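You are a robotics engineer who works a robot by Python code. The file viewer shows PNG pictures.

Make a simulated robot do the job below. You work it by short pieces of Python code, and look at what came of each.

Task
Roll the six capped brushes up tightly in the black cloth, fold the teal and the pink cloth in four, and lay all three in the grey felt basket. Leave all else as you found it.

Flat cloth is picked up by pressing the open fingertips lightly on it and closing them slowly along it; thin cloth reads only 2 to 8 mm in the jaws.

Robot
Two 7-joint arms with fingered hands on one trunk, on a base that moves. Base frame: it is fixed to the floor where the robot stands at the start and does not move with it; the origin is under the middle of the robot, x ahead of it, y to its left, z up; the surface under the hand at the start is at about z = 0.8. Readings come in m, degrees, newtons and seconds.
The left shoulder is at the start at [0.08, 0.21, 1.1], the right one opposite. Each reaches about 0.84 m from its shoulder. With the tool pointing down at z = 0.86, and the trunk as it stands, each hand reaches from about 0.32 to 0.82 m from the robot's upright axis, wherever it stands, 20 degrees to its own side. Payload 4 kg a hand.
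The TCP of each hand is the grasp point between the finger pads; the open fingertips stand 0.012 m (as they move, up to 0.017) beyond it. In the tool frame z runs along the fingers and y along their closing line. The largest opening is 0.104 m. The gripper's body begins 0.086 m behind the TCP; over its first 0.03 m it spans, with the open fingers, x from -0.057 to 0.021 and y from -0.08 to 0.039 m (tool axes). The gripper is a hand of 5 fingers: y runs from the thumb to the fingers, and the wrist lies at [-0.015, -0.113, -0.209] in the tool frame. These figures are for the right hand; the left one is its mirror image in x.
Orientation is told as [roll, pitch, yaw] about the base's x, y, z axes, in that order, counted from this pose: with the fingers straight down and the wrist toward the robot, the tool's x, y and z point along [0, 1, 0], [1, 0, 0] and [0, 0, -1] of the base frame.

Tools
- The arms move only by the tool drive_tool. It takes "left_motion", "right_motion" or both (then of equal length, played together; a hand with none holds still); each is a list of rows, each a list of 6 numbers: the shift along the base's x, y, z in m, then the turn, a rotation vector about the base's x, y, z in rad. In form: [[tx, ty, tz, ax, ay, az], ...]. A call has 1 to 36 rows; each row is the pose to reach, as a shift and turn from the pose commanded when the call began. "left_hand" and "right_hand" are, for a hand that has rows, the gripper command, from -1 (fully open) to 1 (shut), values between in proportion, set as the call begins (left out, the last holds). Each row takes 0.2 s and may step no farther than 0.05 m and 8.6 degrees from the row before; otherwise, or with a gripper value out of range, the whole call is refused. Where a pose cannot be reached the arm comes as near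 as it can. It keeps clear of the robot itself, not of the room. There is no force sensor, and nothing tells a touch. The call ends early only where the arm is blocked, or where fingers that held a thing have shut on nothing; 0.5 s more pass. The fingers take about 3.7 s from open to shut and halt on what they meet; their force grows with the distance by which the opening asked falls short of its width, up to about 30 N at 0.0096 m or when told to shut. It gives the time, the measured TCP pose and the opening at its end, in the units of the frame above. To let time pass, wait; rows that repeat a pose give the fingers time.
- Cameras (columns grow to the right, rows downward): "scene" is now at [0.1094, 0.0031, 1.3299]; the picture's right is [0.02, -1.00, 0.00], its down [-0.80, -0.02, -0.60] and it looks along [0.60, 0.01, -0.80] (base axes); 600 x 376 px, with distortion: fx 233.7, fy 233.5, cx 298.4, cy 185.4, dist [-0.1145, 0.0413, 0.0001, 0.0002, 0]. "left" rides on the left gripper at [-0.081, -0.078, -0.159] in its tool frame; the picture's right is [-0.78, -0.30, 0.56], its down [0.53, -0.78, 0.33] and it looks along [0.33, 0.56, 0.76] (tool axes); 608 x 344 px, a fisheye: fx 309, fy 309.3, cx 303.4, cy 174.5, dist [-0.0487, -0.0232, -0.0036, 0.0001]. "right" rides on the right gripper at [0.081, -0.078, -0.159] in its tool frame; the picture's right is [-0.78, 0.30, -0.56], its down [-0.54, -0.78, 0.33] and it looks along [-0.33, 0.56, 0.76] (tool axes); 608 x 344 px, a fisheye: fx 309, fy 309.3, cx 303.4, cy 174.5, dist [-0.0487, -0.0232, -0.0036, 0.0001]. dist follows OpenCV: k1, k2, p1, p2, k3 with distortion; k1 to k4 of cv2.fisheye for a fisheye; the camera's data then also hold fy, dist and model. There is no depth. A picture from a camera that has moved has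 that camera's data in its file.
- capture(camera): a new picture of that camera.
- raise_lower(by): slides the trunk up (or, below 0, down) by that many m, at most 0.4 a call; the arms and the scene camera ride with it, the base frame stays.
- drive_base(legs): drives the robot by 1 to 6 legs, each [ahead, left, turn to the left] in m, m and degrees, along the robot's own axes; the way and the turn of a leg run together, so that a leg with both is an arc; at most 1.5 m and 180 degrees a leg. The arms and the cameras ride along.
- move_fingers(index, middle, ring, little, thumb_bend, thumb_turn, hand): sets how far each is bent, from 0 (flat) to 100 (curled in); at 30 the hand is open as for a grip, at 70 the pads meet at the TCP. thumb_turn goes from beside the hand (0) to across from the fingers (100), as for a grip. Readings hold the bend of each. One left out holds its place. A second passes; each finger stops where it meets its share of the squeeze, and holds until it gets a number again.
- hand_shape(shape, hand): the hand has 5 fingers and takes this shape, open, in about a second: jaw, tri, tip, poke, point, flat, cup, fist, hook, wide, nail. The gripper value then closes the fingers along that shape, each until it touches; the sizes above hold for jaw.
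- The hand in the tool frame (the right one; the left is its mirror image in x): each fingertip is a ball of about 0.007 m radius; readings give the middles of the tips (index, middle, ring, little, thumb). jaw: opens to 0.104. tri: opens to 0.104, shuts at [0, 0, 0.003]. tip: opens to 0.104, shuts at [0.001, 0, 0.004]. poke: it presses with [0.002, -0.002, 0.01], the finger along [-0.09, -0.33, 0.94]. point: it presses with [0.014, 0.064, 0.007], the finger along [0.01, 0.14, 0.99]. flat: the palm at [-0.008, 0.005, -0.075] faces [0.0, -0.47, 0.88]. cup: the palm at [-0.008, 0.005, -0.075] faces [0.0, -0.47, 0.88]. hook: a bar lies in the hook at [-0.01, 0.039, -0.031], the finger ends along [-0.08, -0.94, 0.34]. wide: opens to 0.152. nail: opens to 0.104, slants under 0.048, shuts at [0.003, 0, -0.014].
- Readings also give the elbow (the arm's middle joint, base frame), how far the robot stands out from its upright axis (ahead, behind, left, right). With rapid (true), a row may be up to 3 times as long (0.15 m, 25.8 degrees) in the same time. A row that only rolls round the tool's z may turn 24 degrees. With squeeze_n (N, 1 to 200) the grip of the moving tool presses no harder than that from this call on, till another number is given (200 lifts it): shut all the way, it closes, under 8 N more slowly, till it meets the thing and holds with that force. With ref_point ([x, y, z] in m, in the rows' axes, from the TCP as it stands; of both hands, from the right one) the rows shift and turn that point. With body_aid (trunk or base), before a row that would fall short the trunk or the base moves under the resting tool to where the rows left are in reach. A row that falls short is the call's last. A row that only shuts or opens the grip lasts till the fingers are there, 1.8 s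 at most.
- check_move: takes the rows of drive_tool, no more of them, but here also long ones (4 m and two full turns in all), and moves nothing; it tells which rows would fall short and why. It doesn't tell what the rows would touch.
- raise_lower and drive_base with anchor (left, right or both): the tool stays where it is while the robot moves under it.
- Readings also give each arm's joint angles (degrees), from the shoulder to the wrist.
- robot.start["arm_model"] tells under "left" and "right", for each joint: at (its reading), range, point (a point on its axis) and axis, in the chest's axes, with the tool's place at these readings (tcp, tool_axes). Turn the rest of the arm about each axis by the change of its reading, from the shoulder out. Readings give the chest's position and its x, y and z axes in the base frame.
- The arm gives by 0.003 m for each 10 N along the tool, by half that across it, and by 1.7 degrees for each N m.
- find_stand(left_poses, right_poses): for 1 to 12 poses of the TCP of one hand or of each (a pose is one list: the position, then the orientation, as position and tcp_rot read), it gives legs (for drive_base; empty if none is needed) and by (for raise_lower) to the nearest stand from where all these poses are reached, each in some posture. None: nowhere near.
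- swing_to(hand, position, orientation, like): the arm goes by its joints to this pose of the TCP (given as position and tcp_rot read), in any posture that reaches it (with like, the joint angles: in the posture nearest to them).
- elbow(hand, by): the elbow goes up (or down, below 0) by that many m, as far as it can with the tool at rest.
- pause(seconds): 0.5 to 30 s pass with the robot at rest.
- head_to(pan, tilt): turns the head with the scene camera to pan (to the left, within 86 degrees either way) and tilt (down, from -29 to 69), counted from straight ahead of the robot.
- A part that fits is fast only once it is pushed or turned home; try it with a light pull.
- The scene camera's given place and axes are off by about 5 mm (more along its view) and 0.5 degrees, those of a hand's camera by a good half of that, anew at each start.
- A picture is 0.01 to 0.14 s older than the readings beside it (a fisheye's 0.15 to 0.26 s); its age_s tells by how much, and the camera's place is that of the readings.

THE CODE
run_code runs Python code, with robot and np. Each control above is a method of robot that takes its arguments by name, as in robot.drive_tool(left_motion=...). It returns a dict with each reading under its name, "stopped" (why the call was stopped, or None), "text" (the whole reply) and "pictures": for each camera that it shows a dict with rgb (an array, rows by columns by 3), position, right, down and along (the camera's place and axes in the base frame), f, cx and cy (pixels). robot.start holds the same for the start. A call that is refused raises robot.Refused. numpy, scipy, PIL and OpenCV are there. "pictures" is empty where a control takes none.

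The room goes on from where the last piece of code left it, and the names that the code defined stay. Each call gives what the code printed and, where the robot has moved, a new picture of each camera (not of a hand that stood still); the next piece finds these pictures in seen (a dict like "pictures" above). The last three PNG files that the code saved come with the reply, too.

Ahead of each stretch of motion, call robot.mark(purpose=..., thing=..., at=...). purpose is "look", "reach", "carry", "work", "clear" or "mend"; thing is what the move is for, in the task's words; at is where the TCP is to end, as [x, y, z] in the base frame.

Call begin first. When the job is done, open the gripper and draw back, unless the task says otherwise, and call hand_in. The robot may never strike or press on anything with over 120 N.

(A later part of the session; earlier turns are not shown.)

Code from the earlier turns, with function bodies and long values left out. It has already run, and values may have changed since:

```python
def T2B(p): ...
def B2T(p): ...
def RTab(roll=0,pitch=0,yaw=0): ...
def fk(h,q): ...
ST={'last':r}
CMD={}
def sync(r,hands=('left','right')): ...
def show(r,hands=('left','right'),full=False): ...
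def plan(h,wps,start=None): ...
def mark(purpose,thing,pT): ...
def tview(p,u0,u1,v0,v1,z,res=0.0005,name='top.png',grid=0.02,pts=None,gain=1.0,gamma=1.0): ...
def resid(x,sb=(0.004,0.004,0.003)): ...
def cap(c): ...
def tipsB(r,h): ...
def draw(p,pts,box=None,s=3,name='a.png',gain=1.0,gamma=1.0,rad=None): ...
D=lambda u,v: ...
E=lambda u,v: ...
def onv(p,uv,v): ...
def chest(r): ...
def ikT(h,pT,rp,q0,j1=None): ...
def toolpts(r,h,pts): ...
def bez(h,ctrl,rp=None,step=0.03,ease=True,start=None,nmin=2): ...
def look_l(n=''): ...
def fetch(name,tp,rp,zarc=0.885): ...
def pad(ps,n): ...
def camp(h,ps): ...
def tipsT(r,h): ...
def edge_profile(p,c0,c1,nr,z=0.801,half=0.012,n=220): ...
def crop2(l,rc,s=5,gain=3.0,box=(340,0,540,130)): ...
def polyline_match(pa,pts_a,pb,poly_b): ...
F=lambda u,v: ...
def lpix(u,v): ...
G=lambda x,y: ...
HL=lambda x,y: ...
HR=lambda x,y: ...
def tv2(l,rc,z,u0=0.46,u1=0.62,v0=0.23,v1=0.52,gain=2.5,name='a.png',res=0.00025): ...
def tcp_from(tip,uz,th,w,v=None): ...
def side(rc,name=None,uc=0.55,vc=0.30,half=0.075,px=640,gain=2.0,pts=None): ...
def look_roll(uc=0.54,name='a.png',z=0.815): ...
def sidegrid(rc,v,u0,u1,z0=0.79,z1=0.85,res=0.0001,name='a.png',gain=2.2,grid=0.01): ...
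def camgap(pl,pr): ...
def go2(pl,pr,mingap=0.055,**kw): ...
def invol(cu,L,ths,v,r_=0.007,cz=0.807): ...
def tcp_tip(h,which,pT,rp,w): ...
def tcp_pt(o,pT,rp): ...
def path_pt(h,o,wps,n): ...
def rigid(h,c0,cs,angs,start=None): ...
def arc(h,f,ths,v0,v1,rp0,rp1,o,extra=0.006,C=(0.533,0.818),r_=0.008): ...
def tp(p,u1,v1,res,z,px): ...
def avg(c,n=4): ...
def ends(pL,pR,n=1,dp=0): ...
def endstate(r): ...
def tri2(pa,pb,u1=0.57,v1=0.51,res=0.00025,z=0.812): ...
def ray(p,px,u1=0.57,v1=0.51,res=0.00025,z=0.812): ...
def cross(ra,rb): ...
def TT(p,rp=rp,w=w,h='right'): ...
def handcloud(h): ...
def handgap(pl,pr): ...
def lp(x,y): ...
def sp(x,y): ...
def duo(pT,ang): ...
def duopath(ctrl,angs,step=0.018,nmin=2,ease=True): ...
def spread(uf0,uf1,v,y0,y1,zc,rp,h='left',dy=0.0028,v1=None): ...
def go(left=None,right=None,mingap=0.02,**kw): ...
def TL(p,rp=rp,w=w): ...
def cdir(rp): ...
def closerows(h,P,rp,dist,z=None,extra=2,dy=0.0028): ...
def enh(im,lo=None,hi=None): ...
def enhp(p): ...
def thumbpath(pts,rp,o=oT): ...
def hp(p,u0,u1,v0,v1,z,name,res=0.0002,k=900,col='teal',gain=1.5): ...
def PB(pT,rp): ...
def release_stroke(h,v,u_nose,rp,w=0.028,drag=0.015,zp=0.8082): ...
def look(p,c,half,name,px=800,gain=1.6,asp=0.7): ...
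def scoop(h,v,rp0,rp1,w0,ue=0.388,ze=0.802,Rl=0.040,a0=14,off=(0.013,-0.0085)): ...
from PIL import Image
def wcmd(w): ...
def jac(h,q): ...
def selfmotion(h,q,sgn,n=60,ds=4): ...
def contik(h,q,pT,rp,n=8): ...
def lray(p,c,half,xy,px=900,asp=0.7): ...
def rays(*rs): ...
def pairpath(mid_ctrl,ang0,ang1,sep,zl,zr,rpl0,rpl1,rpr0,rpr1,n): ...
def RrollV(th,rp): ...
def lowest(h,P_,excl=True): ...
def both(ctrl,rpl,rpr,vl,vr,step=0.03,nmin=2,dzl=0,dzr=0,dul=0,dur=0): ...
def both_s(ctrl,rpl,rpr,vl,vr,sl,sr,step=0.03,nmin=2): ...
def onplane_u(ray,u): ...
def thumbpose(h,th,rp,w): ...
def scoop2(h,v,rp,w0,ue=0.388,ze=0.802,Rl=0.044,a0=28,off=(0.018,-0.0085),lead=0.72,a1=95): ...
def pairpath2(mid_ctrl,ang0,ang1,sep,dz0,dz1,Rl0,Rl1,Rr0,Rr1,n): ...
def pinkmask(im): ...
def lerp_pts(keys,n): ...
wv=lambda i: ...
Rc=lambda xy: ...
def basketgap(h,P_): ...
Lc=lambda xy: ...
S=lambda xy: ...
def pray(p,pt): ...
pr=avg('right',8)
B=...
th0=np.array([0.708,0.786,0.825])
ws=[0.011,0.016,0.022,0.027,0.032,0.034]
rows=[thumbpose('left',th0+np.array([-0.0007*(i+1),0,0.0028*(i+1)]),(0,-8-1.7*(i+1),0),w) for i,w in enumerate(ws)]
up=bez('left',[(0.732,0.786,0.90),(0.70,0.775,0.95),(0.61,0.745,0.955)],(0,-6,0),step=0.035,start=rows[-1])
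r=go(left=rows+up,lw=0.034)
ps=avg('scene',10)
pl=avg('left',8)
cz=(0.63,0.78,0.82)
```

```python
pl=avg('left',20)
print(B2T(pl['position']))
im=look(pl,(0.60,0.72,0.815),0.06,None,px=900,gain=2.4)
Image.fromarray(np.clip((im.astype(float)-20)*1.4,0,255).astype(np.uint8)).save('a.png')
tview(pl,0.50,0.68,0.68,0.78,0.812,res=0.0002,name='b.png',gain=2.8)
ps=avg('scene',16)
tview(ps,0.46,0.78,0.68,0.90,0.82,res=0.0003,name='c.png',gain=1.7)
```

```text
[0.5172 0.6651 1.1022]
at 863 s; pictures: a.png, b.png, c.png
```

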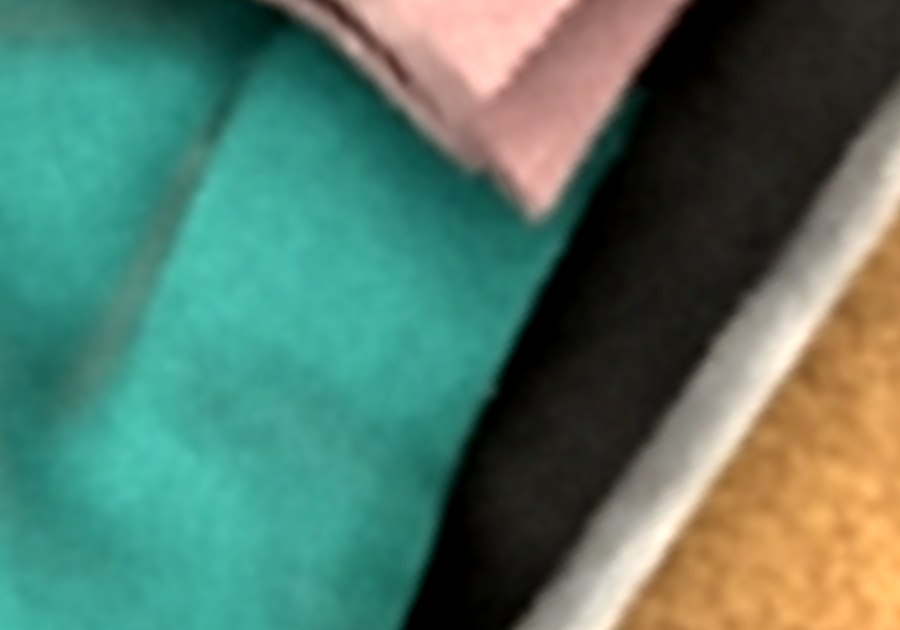

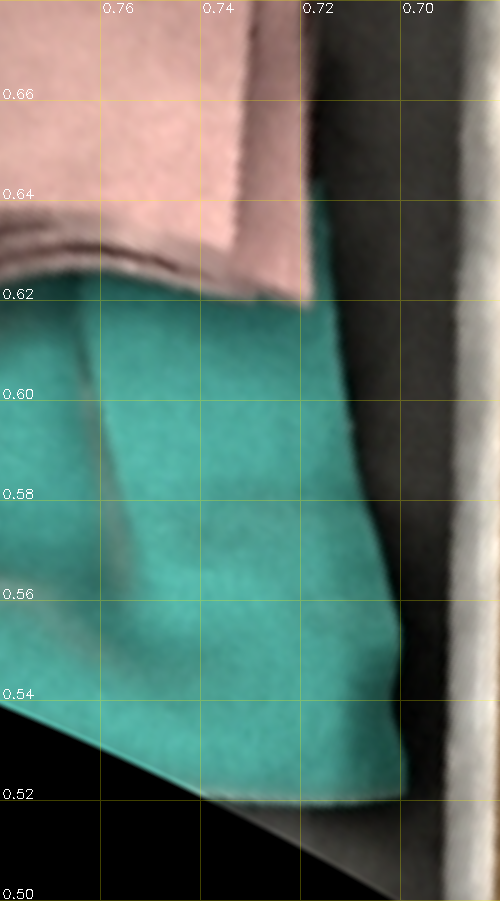

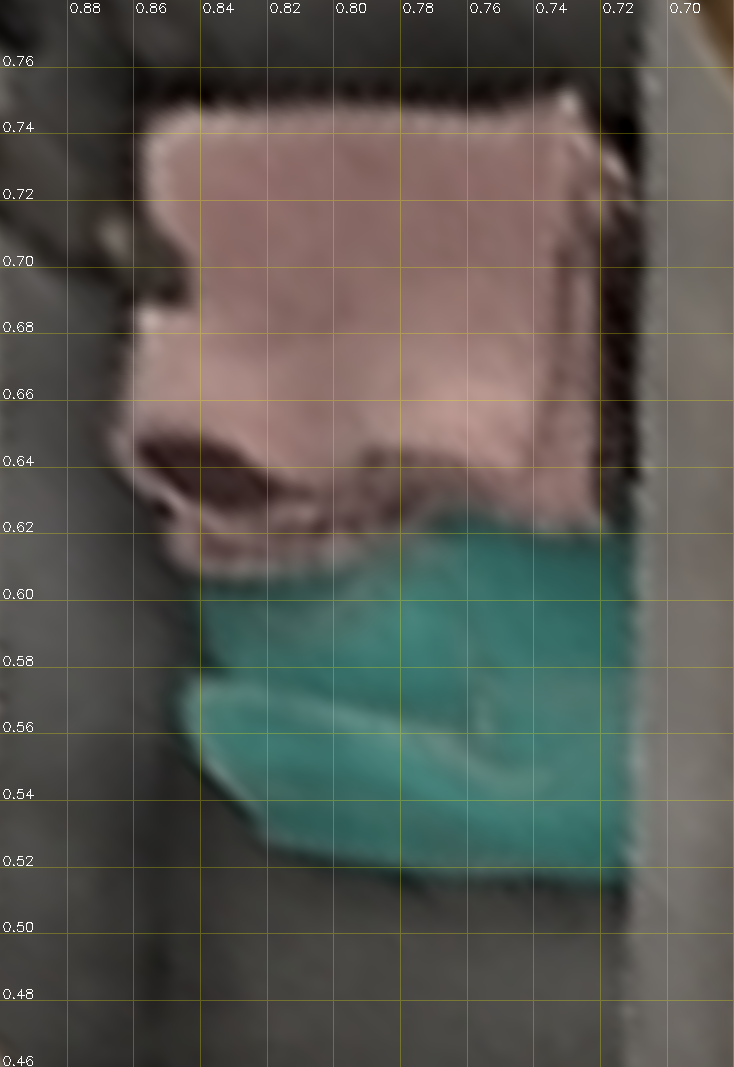

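```python
w=0.035
def fp(pT,rp): return (T2B(tcp_tip('left','f',pT,rp,w)),RTab(*rp))
a=tcp_tip('left','f',(0.587,0.80,0.827),(0,6,0),w)
mark('mend','teal cloth',tcp_tip('left','f',(0.548,0.80,0.829),(0,8,0),w))
A=bez('left',[(0.58,0.785,0.92),(a[0],a[1],0.88),a],(0,6,0),step=0.028)
B=[fp((u,0.80,z),(0,p,0)) for u,z,p in [(0.579,0.827,6),(0.569,0.827,7),(0.558,0.828,8),(0.549,0.829,8),(0.543,0.834,8)]]
C=bez('left',[(0.512,0.795,0.875),(0.515,0.76,0.92),(0.52,0.735,0.93)],(0,-4,0),step=0.035,start=B[-1])
print(basketgap('left',A+B+C))
r=go(left=A+B+C)
print(r['stands out'])
ps=avg('scene',10);pl=avg('left',8)
cz=(0.60,0.78,0.82)
look(pl,cz,0.14,'a.png',px=900,gain=2.0)
tview(pl,0.46,0.78,0.68,0.90,0.82,res=0.0003,name='b.png',gain=2.0)
look(ps,cz,0.17,'c.png',px=900,gain=1.6)
```

```text
[(0.089, 0.936, 0.815), (0.085, 0.924, 0.828), (0.07, 0.906, 0.841), (0.045, 0.885, 0.852), (0.026, 0.862, 0.859), (0.022, 0.842, 0.861), (0.022, 0.83, 0.862), (0.022, 0.83, 0.862), (0.022, 0.83, 0.862), (0.022, 0.831, 0.862), (0.022, 0.832, 0.862), (0.022, 0.837, 0.862), (0.026, 0.853, 0.858), (0.042, 0.875, 0.847), (0.06, 0.897, 0.829), (0.066, 0.913, 0.811), (0.066, 0.92, 0.797)]
t 866.9 stopped: None
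  left T [0.5201 0.7351 0.9305] rpy [-0.2 -4.   0.1] w 0.0354 err mm [0.1 0.1 0.5] q [73.7, 41.3, -39.8, 101.8, 46.1, -91.0, -14.0] elb [0.18 0.69 0.92]
[0.52, 0.27, 0.5, 0.38]
at 867 s; pictures: scene, left, a.png, b.png, c.png
```

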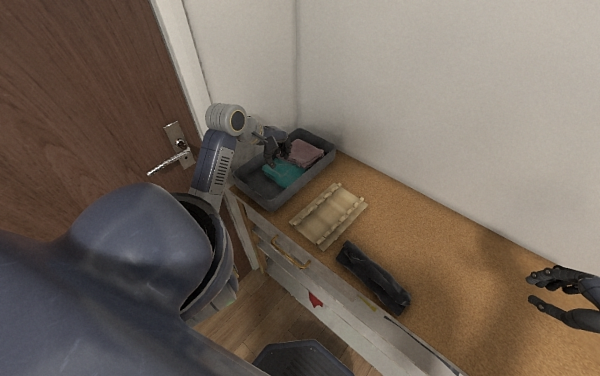

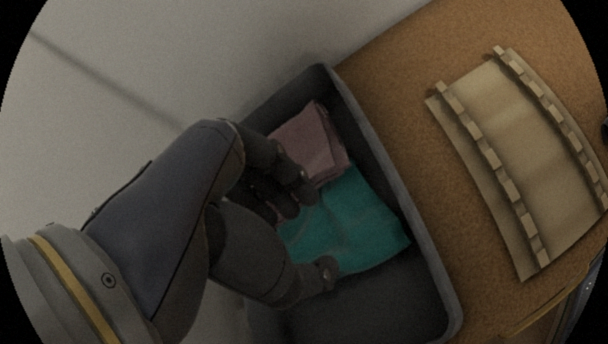

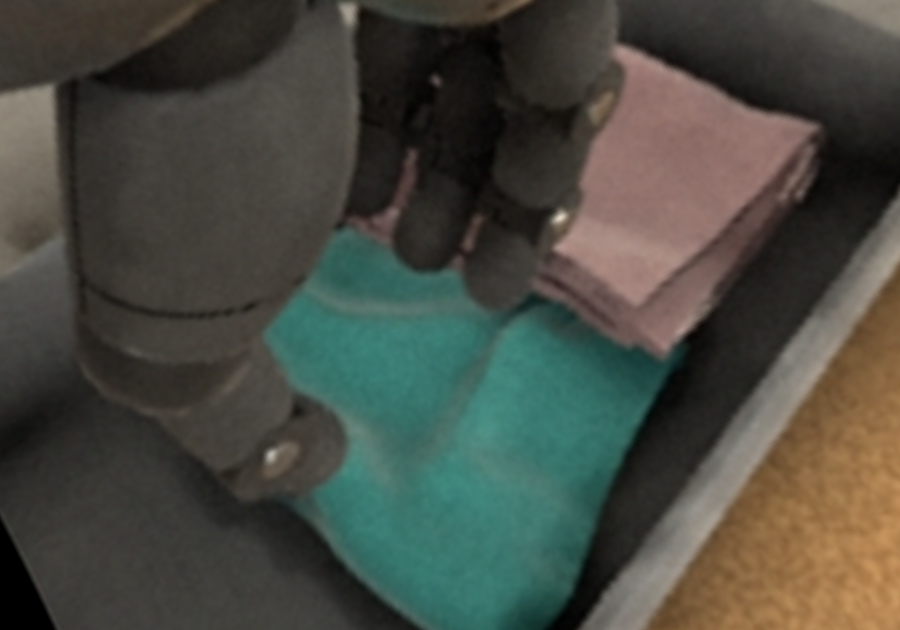

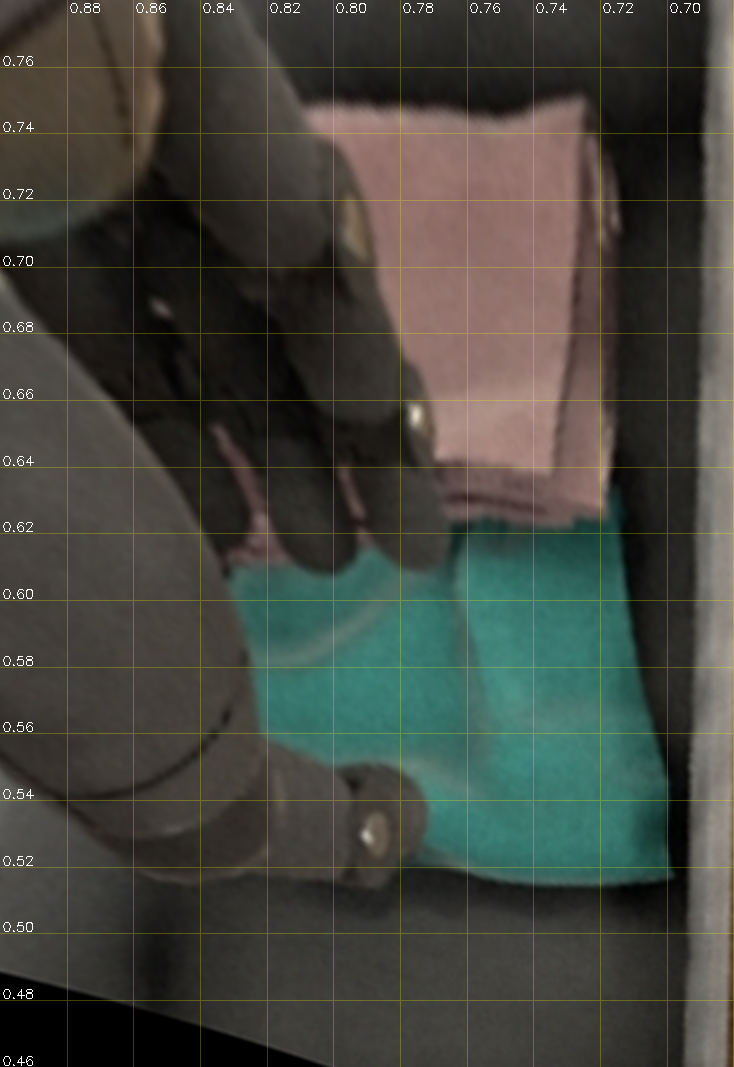

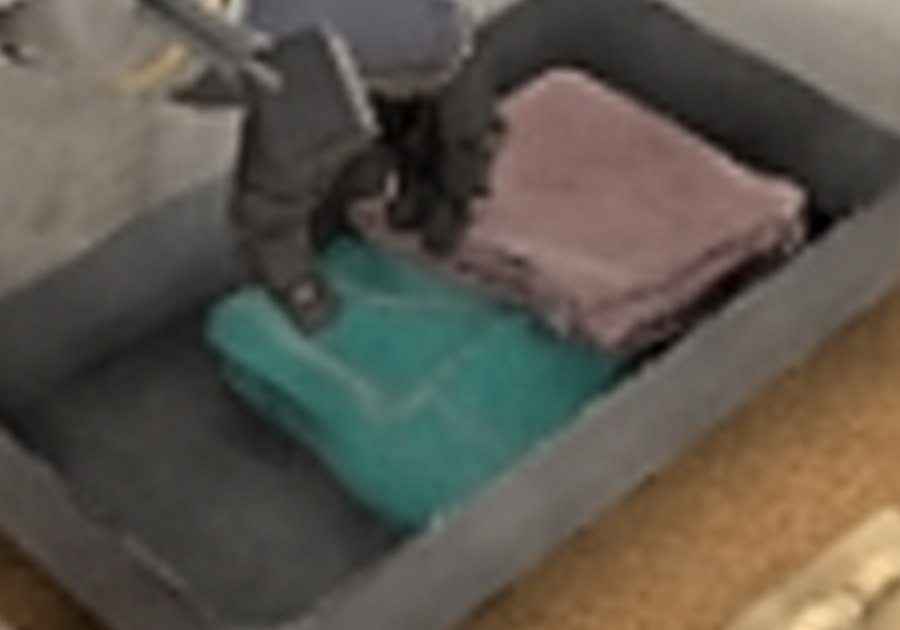

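```python
ps=avg('scene',16);pr=avg('right',16)
print(B2T(ps['position']),B2T(pr['position']))
tview(ps,0.36,0.56,0.20,0.52,0.815,res=0.0003,name='a.png',gain=2.2,gamma=0.8)
look(pr,(0.44,0.33,0.815),0.12,'b.png',px=900,gain=2.6)
look(ps,(0.44,0.35,0.815),0.13,'c.png',px=900,gain=2.4)
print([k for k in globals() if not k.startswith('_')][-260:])
```

```text
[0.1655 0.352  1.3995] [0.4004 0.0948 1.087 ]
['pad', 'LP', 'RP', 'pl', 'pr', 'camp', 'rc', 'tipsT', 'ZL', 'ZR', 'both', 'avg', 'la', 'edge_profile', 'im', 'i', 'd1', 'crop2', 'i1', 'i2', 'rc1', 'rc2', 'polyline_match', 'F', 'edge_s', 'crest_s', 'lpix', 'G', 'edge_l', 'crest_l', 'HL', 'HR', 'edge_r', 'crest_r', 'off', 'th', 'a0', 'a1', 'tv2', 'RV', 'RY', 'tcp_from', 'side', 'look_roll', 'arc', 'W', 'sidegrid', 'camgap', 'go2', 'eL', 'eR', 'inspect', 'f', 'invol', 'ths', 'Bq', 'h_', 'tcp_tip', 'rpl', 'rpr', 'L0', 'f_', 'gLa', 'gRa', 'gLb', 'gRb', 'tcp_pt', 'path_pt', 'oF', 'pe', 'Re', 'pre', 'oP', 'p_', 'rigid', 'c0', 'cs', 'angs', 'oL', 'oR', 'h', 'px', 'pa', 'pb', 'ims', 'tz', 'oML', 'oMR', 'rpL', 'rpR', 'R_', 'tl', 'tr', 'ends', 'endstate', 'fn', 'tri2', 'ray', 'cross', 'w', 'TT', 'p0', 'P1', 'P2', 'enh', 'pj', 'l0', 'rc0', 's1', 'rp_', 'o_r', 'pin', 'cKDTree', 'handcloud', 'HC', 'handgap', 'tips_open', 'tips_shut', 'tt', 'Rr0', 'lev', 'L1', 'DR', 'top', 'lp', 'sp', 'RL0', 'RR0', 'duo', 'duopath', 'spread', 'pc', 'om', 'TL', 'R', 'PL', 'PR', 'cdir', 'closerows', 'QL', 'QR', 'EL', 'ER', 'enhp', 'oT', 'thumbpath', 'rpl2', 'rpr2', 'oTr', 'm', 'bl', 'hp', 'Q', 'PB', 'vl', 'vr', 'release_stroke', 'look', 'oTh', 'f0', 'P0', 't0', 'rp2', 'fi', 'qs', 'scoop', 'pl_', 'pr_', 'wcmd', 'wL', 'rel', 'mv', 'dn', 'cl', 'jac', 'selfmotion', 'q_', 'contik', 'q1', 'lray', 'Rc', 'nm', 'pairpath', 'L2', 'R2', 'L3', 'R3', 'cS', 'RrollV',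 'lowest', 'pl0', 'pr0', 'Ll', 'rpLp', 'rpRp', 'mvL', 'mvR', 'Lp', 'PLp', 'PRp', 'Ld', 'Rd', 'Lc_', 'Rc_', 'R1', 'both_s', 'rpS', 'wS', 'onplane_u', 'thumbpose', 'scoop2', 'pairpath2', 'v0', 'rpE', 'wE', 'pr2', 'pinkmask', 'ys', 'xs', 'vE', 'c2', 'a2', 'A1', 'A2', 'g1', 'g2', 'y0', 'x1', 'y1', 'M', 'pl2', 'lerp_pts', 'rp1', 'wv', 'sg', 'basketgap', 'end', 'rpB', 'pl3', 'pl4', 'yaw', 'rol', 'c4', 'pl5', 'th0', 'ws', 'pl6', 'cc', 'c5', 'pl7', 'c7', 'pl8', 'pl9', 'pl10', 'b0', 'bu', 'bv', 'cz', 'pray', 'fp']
at 867 s; pictures: a.png, b.png, c.png
```

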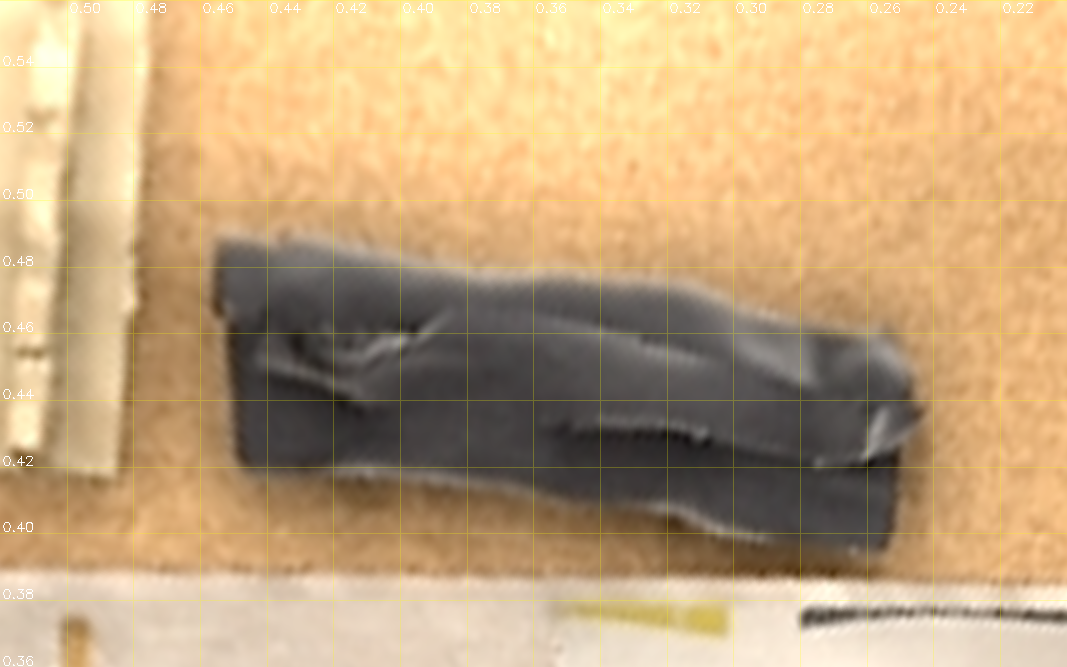

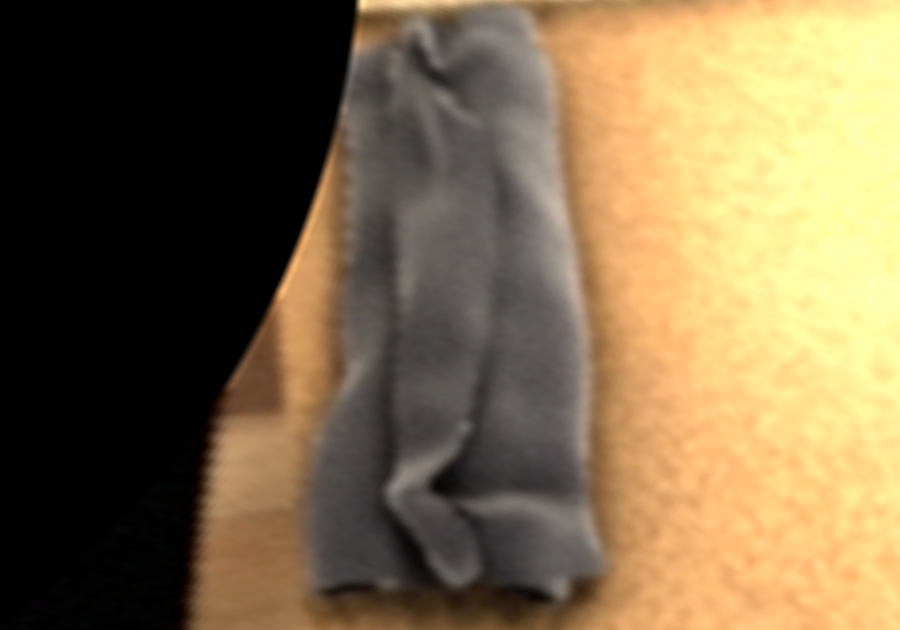

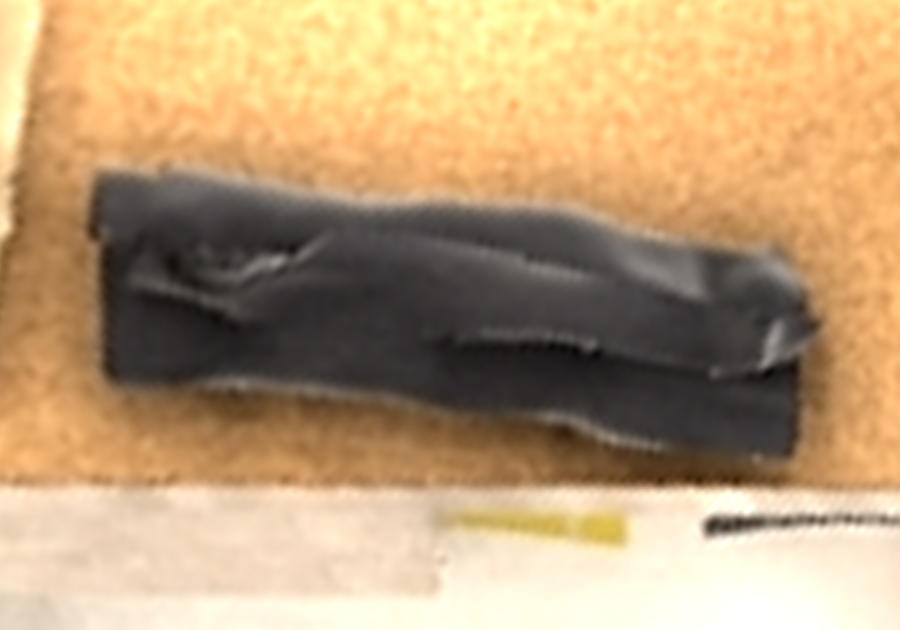

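```python
import linecache
fn=look.__code__.co_filename;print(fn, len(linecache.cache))
mine=[k for k in linecache.cache if k[:5]==fn[:5]]
print(len(mine),mine[:3],mine[-3:])
hits=[k for k in mine if '0.8122' in ''.join(linecache.cache[k][2])]
print(hits)
```

```text
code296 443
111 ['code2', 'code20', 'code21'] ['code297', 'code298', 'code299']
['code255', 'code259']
at 867 s; pictures: none, as the robot has not moved
```

```python
ks=sorted([k for k in linecache.cache if k.startswith('code') and k[4:].isdigit()],key=lambda k:int(k[4:]))
src={int(k[4:]):''.join(linecache.cache[k][2]) for k in ks}
print(len(src))
hit=[n for n,s in src.items() if '0.8122' in s and n<250];print(hit)
import re
for n,s in src.items():
    m=re.findall(r"mark\('(\w+)','([^']*)'",s)
    if m and n<215: print(n,m[0],end='; ')
```

```text
444
[98, 128, 154, 199]
72 ('mend', 'black cloth, far-left corner'); 74 ('work', 'black cloth, tail lifted over the brushes'); 76 ('work', 'black cloth, tail laid over the brushes'); 78 ('mend', 'black cloth, tail slipped from the left hand'); 79 ('mend', 'black cloth, tail raised for the left hand'); 80 ('mend', 'black cloth, regrip the tail ridge'); 83 ('mend', 'black cloth, far-left corner'); 84 ('mend', 'black cloth, far edge'); 85 ('mend', 'black cloth, tail drawn flat'); 86 ('reach', 'black cloth, far edge'); 88 ('work', 'black cloth, tail lifted over the brushes'); 89 ('work', 'black cloth, tail laid over the brushes'); 90 ('work', 'black cloth, tail laid down'); 91 ('reach', 'black cloth, rear fold of the roll'); 93 ('reach', 'black cloth, rear fold of the roll'); 95 ('work', 'black cloth roll, turned forward'); 97 ('mend', 'black cloth, tail laid back'); 99 ('work', 'black cloth roll, turned forward'); 102 ('work', 'black cloth roll, turned forward');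 103 ('clear', 'black cloth roll'); 104 ('reach', 'black cloth, rear of the roll'); 105 ('work', 'black cloth roll, rolled forward'); 106 ('clear', 'black cloth roll'); 107 ('work', 'black cloth, tail swept forward'); 108 ('mend', 'black cloth roll, hand lifted off'); 109 ('reach', 'black cloth, top of the roll'); 111 ('work', 'black cloth roll, brushes heaped'); 112 ('work', 'black cloth roll, drawn tight'); 114 ('mend', 'black cloth, pin the tail edge'); 115 ('work', 'black cloth roll, drawn tight'); 116 ('reach', 'black cloth roll'); 117 ('mend', 'black cloth, tail end'); 121 ('reach', 'black cloth'); 122 ('work', 'black cloth'); 123 ('reach', 'six brushes in the black cloth'); 124 ('work', 'six brushes in the black cloth'); 126 ('work', 'six brushes in the black cloth'); 128 ('mend', 'six brushes in the black cloth'); 130 ('reach', 'black cloth'); 131 ('reach', 'black cloth'); 132 ('work', 'black cloth'); 134 ('work', 'black cloth'); 136 ('work', 'six brushes in the black cloth'); 140 ('work', 'black cloth'); 142 ('clear', 'black cloth'); 144 ('work', 'black cloth'); 147 ('reach', 'black cloth'); 149 ('work', 'black cloth'); 153 ('reach', 'roll of brushes'); 154 ('reach', 'roll of brushes'); 155 ('carry', 'roll of brushes'); 157 ('mend', 'black cloth'); 160 ('reach', 'roll of brushes'); 162 ('work', 'roll of brushes'); 168 ('reach', 'roll of brushes'); 169 ('reach', 'roll of brushes'); 170 ('work', 'roll of brushes'); 172 ('carry', 'roll of brushes'); 173 ('reach', 'black cloth'); 178 ('reach', 'black cloth roll'); 180 ('reach', 'black cloth tail'); 181 ('work', 'black cloth tail'); 182 ('reach', 'black cloth roll'); 184 ('reach', 'black cloth roll'); 185 ('work', 'black cloth roll'); 188 ('look', 'black cloth roll'); 190 ('work', 'black cloth roll'); 192 ('work', 'black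 cloth roll'); 193 ('work', 'black cloth roll'); 196 ('reach', 'black cloth roll'); 201 ('carry', 'black cloth roll'); 202 ('work', 'black cloth roll'); 206 ('work', 'black cloth roll'); 207 ('work', 'black cloth roll'); 208 ('clear', 'black cloth roll'); 210 ('mend', 'left arm posture'); 213 ('clear', 'black cloth roll'); 214 ('clear', 'black cloth roll');
at 867 s; pictures: none, as the robot has not moved
```

```python
r=ST['last'];cp=np.array(r['chest position']);cR=np.array(r['chest axes']).T
b0=B2T(np.array(r['robot x, y, heading'][:2]+[0]));print(b0)
qL0=r['left_joint angles'];qR0=r['right_joint angles']
print(robot.start['arm_model']['right']['range'])
for bu,bv in [(0.067,0.296),(0.03,0.30),(0.0,0.30),(-0.03,0.30),(0.0,0.26)]:
    d=np.array([bu,bv,0])-b0
    print('base',bu,bv)
    q=qR0
    for tgt,rp in [((0.433,0.272,0.811),(0,-1.3,12)),((0.433,0.268,0.855),(8,20,10))]:
        q=contik('right',q,np.array(tgt)-d,rp,n=16);print('  R',q.round(0),(B2T(fk('right',q)[2]@cR.T+cp)[3]+d).round(2))
    q=qL0
    for tgt,rp in [((0.443,0.365,0.8122),(-9,-1.5,-8)),((0.46,0.40,0.90),(0,0,-8)),((0.53,0.62,0.92),(0,0,50)),((0.60,0.785,0.91),(0,0,90)),((0.60,0.785,0.845),(0,0,90))]:
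        q=contik('left',q,np.array(tgt)-d,rp,n=16);pts=B2T(fk('left',q)[2]@cR.T+cp)+d;print('  L',q.round(0),pts[3].round(2),pts[5].round(2))
```

```text
[0.0668 0.2957 0.    ]
[[-107.0, 107.0], [-66.0, 124.0], [-147.0, 147.0], [2.0, 147.0], [-164.0, 164.0], [-115.0, 115.0], [-172.0, 172.0]]
base 0.067 0.296
  R [ -9.  -2. -30. 120. -18. -83.  24.] [0.12 0.07 0.86]
  R [  -7.   21.  -22.  113.    8. -113.   29.] [0.24 0.09 0.87]
  L [ 57. -24. -66. 123.  -9. -74.  -7.] [0.06 0.41 0.89] [0.33 0.43 1.01]
  L [ 100.  -29. -112.  128.  -24.  -98.  -16.] [0.15 0.37 0.89] [0.35 0.43 1.11]
  L [ 138.  -48. -117.  111.  -54.  -87.    1.] [0.3  0.35 0.95] [0.45 0.54 1.13]
  L [ 171.  -65. -122.   69.  -78.  -79.   41.] [0.4  0.45 1.02] [0.58 0.67 1.12]
  L [ 171.  -58. -119.   65.  -75.  -73.   47.] [0.39 0.45 0.99] [0.58 0.67 1.05]
base 0.03 0.3
  R [ -8.   4. -26. 115. -13. -82.  21.] [0.11 0.08 0.86]
  R [  -8.   25.  -18.  106.   10. -111.   25.] [0.22 0.1  0.88]
  L [ 52.   1. -74. 117.   0. -78.  16.] [0.09 0.52 0.86] [0.33 0.43 1.01]
  L [  33.   33.  -62.  121.   14. -101.   33.] [0.23 0.61 0.9 ] [0.35 0.43 1.11]
  L [  39.   43.  -46.  103.    0. -112.   54.] [0.25 0.65 0.93] [0.45 0.54 1.13]
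  L [  34.   61.  -35.   58.   -6. -104.   75.] [0.31 0.67 1.  ] [0.58 0.67 1.12]
  L [ 34.  55. -37.  54.  -7. -96.  79.] [0.29 0.66 0.98] [0.58 0.67 1.05]
base 0.0 0.3
  R [ -8.   9. -24. 110. -10. -82.  20.] [0.11 0.09 0.86]
  R [  -8.   29.  -16.  100.   10. -109.   23.] [0.21 0.11 0.89]
  L [ 42.  13. -68. 111.   6. -77.  25.] [0.11 0.57 0.87] [0.33 0.43 1.01]
  L [ 30.  36. -59. 115.  16. -98.  32.] [0.21 0.61 0.91] [0.35 0.43 1.11]
  L [  36.   46.  -45.   96.    1. -109.   55.] [0.23 0.65 0.94] [0.45 0.54 1.13]
  L [ 30.  66. -34.  47.  -5. -99.  76.] [0.3  0.66 1.02] [0.58 0.67 1.12]
  L [ 29.  61. -35.  43.  -6. -92.  80.] [0.29 0.65 1.  ] [0.58 0.67 1.05]
base -0.03 0.3
  R [ -8.  14. -22. 104.  -7. -81.  19.] [0.1  0.09 0.86]
  R [  -8.   33.  -15.   93.   11. -107.   21.] [0.2  0.11 0.9 ]
  L [ 36.  21. -64. 105.  11. -75.  28.] [0.11 0.58 0.88] [0.33 0.43 1.01]
  L [ 28.  40. -57. 108.  19. -95.  31.] [0.2  0.61 0.92] [0.35 0.43 1.11]
  L [  33.   50.  -44.   89.    3. -105.   56.] [0.22 0.64 0.96] [0.45 0.54 1.13]
  L [ 25.  72. -35.  33.  -3. -93.  78.] [0.29 0.64 1.05] [0.58 0.67 1.12]
  L [ 24.  68. -35.  28.  -4. -86.  82.] [0.29 0.64 1.03] [0.58 0.67 1.05]
base 0.0 0.26
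  R [-13.  13. -27. 105. -12. -83.  28.] [0.13 0.05 0.86]
  R [ -13.   32.  -18.   96.   10. -108.   29.] [0.22 0.08 0.89]
  L [ 51.   9. -67. 113.  10. -77.  13.] [0.09 0.51 0.86] [0.33 0.43 1.01]
  L [ 38.  34. -58. 117.  19. -97.  25.] [0.19 0.58 0.91] [0.35 0.43 1.11]
  L [  41.   46.  -44.   95.    3. -105.   51.] [0.22 0.62 0.94] [0.45 0.54 1.13]
  L [ 32.  69. -34.  41.  -4. -94.  74.] [0.3  0.63 1.03] [0.58 0.67 1.12]
  L [ 31.  64. -35.  37.  -5. -87.  78.] [0.29 0.62 1.01] [0.58 0.67 1.05]
at 867 s; pictures: none, as the robot has not moved
```

```python
mark('reach','black cloth roll',(0.433,0.272,0.811))
r=robot.drive_base(legs=[[-0.064,0,0]]);sync(r);show(r)
cp=np.array(r['chest position']);cR=np.array(r['chest axes']).T
print(B2T(np.array(r['robot x, y, heading'][:2]+[0])),r['robot x, y, heading'][2]+7)
ps=avg('scene',12)
tview(ps,0.36,0.56,0.20,0.52,0.808,res=0.0003,name='a.png',gain=2.2,gamma=0.8)
PR=bez('right',[(0.45,0.20,0.95),(0.435,0.270,0.91),(0.434,0.272,0.852)],(0,-1.3,12),step=0.03)
PL=bez('left',[(0.46,0.62,0.94),(0.465,0.50,0.92),(0.465,0.475,0.89)],(-9,-5,-25),step=0.035,nmin=len(PR))
print(len(PL),len(PR),handgap(PL,PR).min(),camgap(PL,PR))
c=go(left=PL,right=PR,check=True)
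```

```text
t 868.4 stopped: None
  left T [0.4577 0.7347 0.9301] rpy [-0.2 -3.9  0.1] w 0.0354 err mm [0. 0. 0.] q [73.7, 41.3, -39.8, 101.7, 46.1, -91.0, -14.0] elb [0.12 0.69 0.92]
  right T [0.4813 0.0893 0.9597] rpy [ 12.1 -22.   18. ] w 0.0201 err mm [0. 0. 0.] q [23.0, 18.6, 2.4, 119.1, 43.9, -91.7, -20.4] elb [0.16 0.06 0.87]
[0.0049 0.2933 0.    ] 0.5
11 11 0.0905864026578782 0.13834776766042725
11 rows every row is in reach
left fingertips at the last pose, as now bent (base frame): [[0.537, 0.396, 0.889], [0.546, 0.41, 0.887], [0.556, 0.424, 0.888], [0.564, 0.437, 0.898], [0.499, 0.427, 0.885]]
right fingertips at the last pose, as now bent (base frame): [[0.479, 0.223, 0.848], [0.481, 0.207, 0.85], [0.482, 0.19, 0.853], [0.486, 0.175, 0.865], [0.447, 0.215, 0.849]]
at 868 s; pictures: scene, right, left, a.png
```

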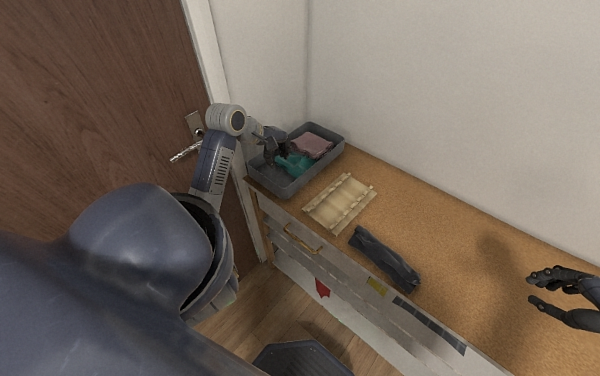

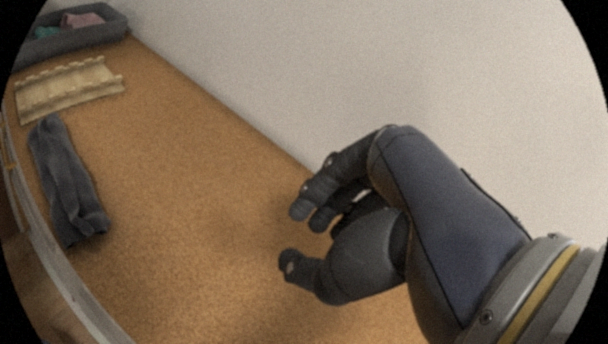

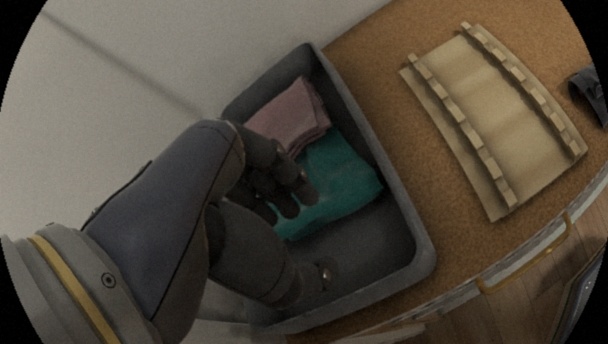

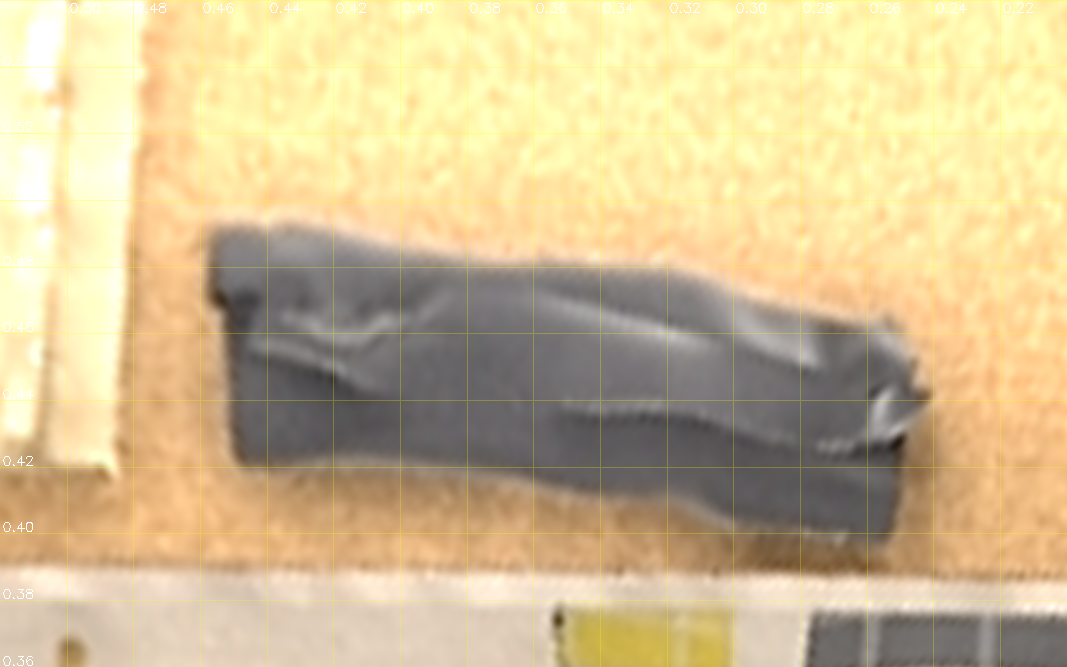

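```python
pr_far=avg('right',10)
r=go(left=PL,right=PR,lw=0.082,rw=0.080)
print(tipsT(r,'right').round(4))
pl=avg('left',10);pr=avg('right',10)
tview(pr,0.37,0.51,0.22,0.40,0.808,res=0.0002,name='a.png',gain=2.6,gamma=0.85)
tview(pl,0.38,0.52,0.24,0.48,0.810,res=0.00025,name='b.png',gain=2.6,gamma=0.85)
look(pr_far,(0.44,0.32,0.81),0.09,'c.png',px=900,gain=2.6)
```

```text
t 871.1 stopped: None
  left T [0.4651 0.4742 0.8904] rpy [ -8.7  -5.  -24.8] w 0.0796 err mm [ 0.1 -0.8  0.4] q [54.8, 28.1, -52.1, 112.6, 44.0, -87.2, -6.2] elb [0.14 0.62 0.89]
  right T [0.4333 0.2718 0.8516] rpy [ 0.  -1.4 12. ] w 0.0789 err mm [-0.7 -0.2 -0.4] q [-9.5, 13.8, -24.5, 114.2, -9.0, -91.0, 20.9] elb [0.14 0.09 0.86]
[[0.4785 0.2864 0.8489]
 [0.4817 0.2708 0.8487]
 [0.4849 0.2545 0.8526]
 [0.4891 0.2396 0.8677]
 [0.3858 0.2621 0.8482]]
at 871 s; pictures: scene, right, left, a.png, b.png, c.png
```

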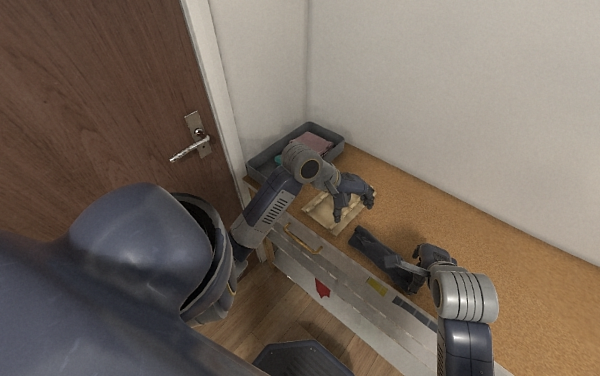

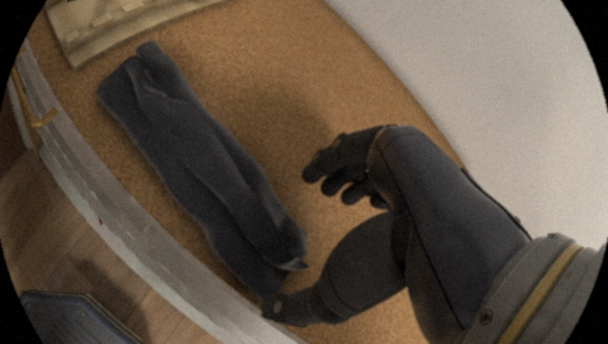

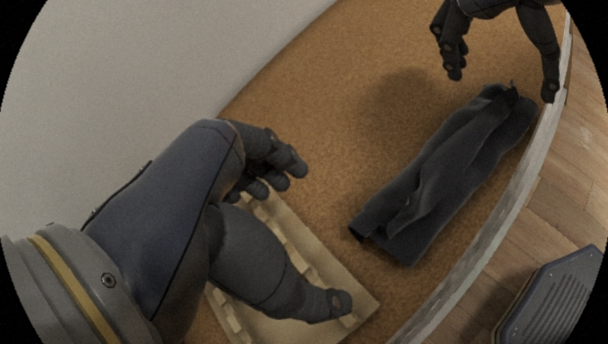

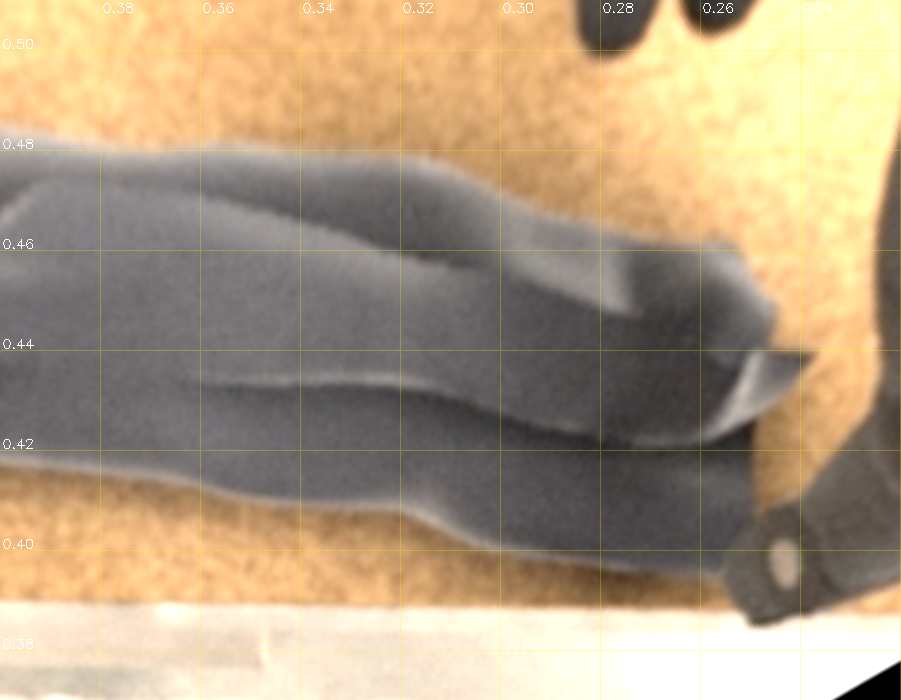

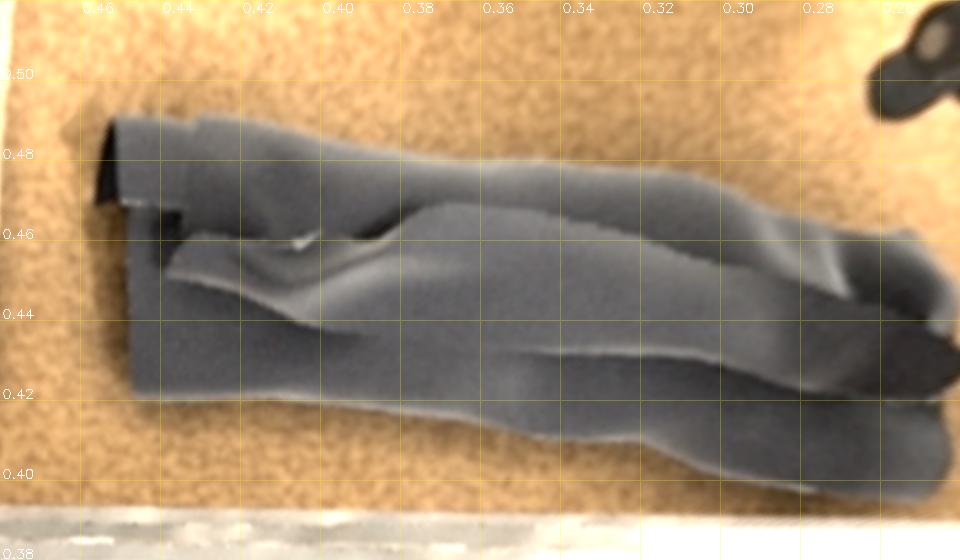

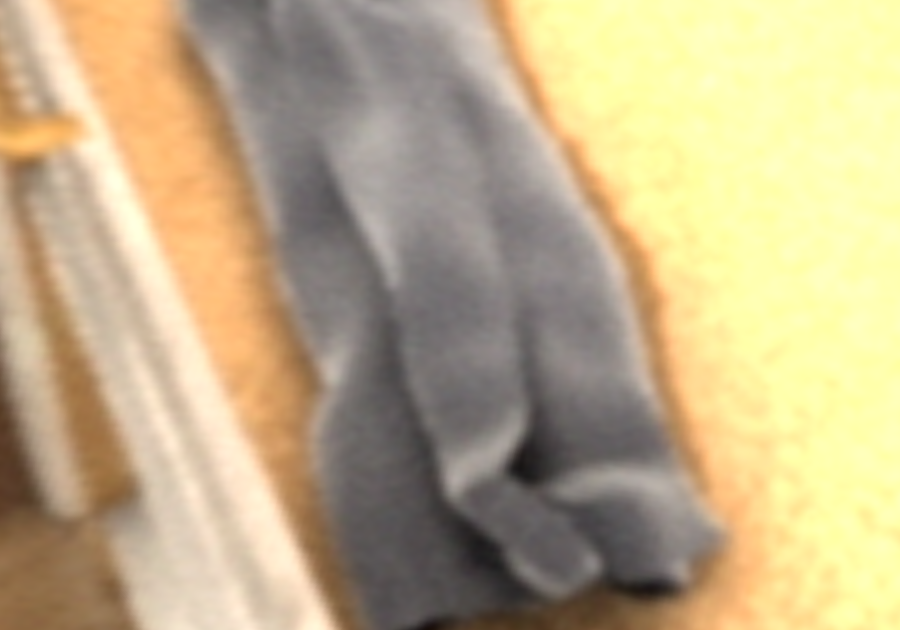

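```python
p0_=robot.start['pictures']['scene']
tview(p0_,0.36,0.82,-0.35,0.70,0.803,res=0.0008,name='a.png',grid=0.05,gain=1.4)
look(pl,(0.455,0.44,0.81),0.05,'b.png',px=900,gain=3.2)
look(pr,(0.43,0.275,0.812),0.06,'c.png',px=900,gain=3.2)
for n in range(1,215):
    s=src.get(n,'')
    for l in s.split('\n'):
        if '#' in l and re.search(r'brush|diam|turn|tight',l.split('#',1)[1]): print(n,l[:160])
```

```text
at 871 s; pictures: a.png, b.png, c.png
```

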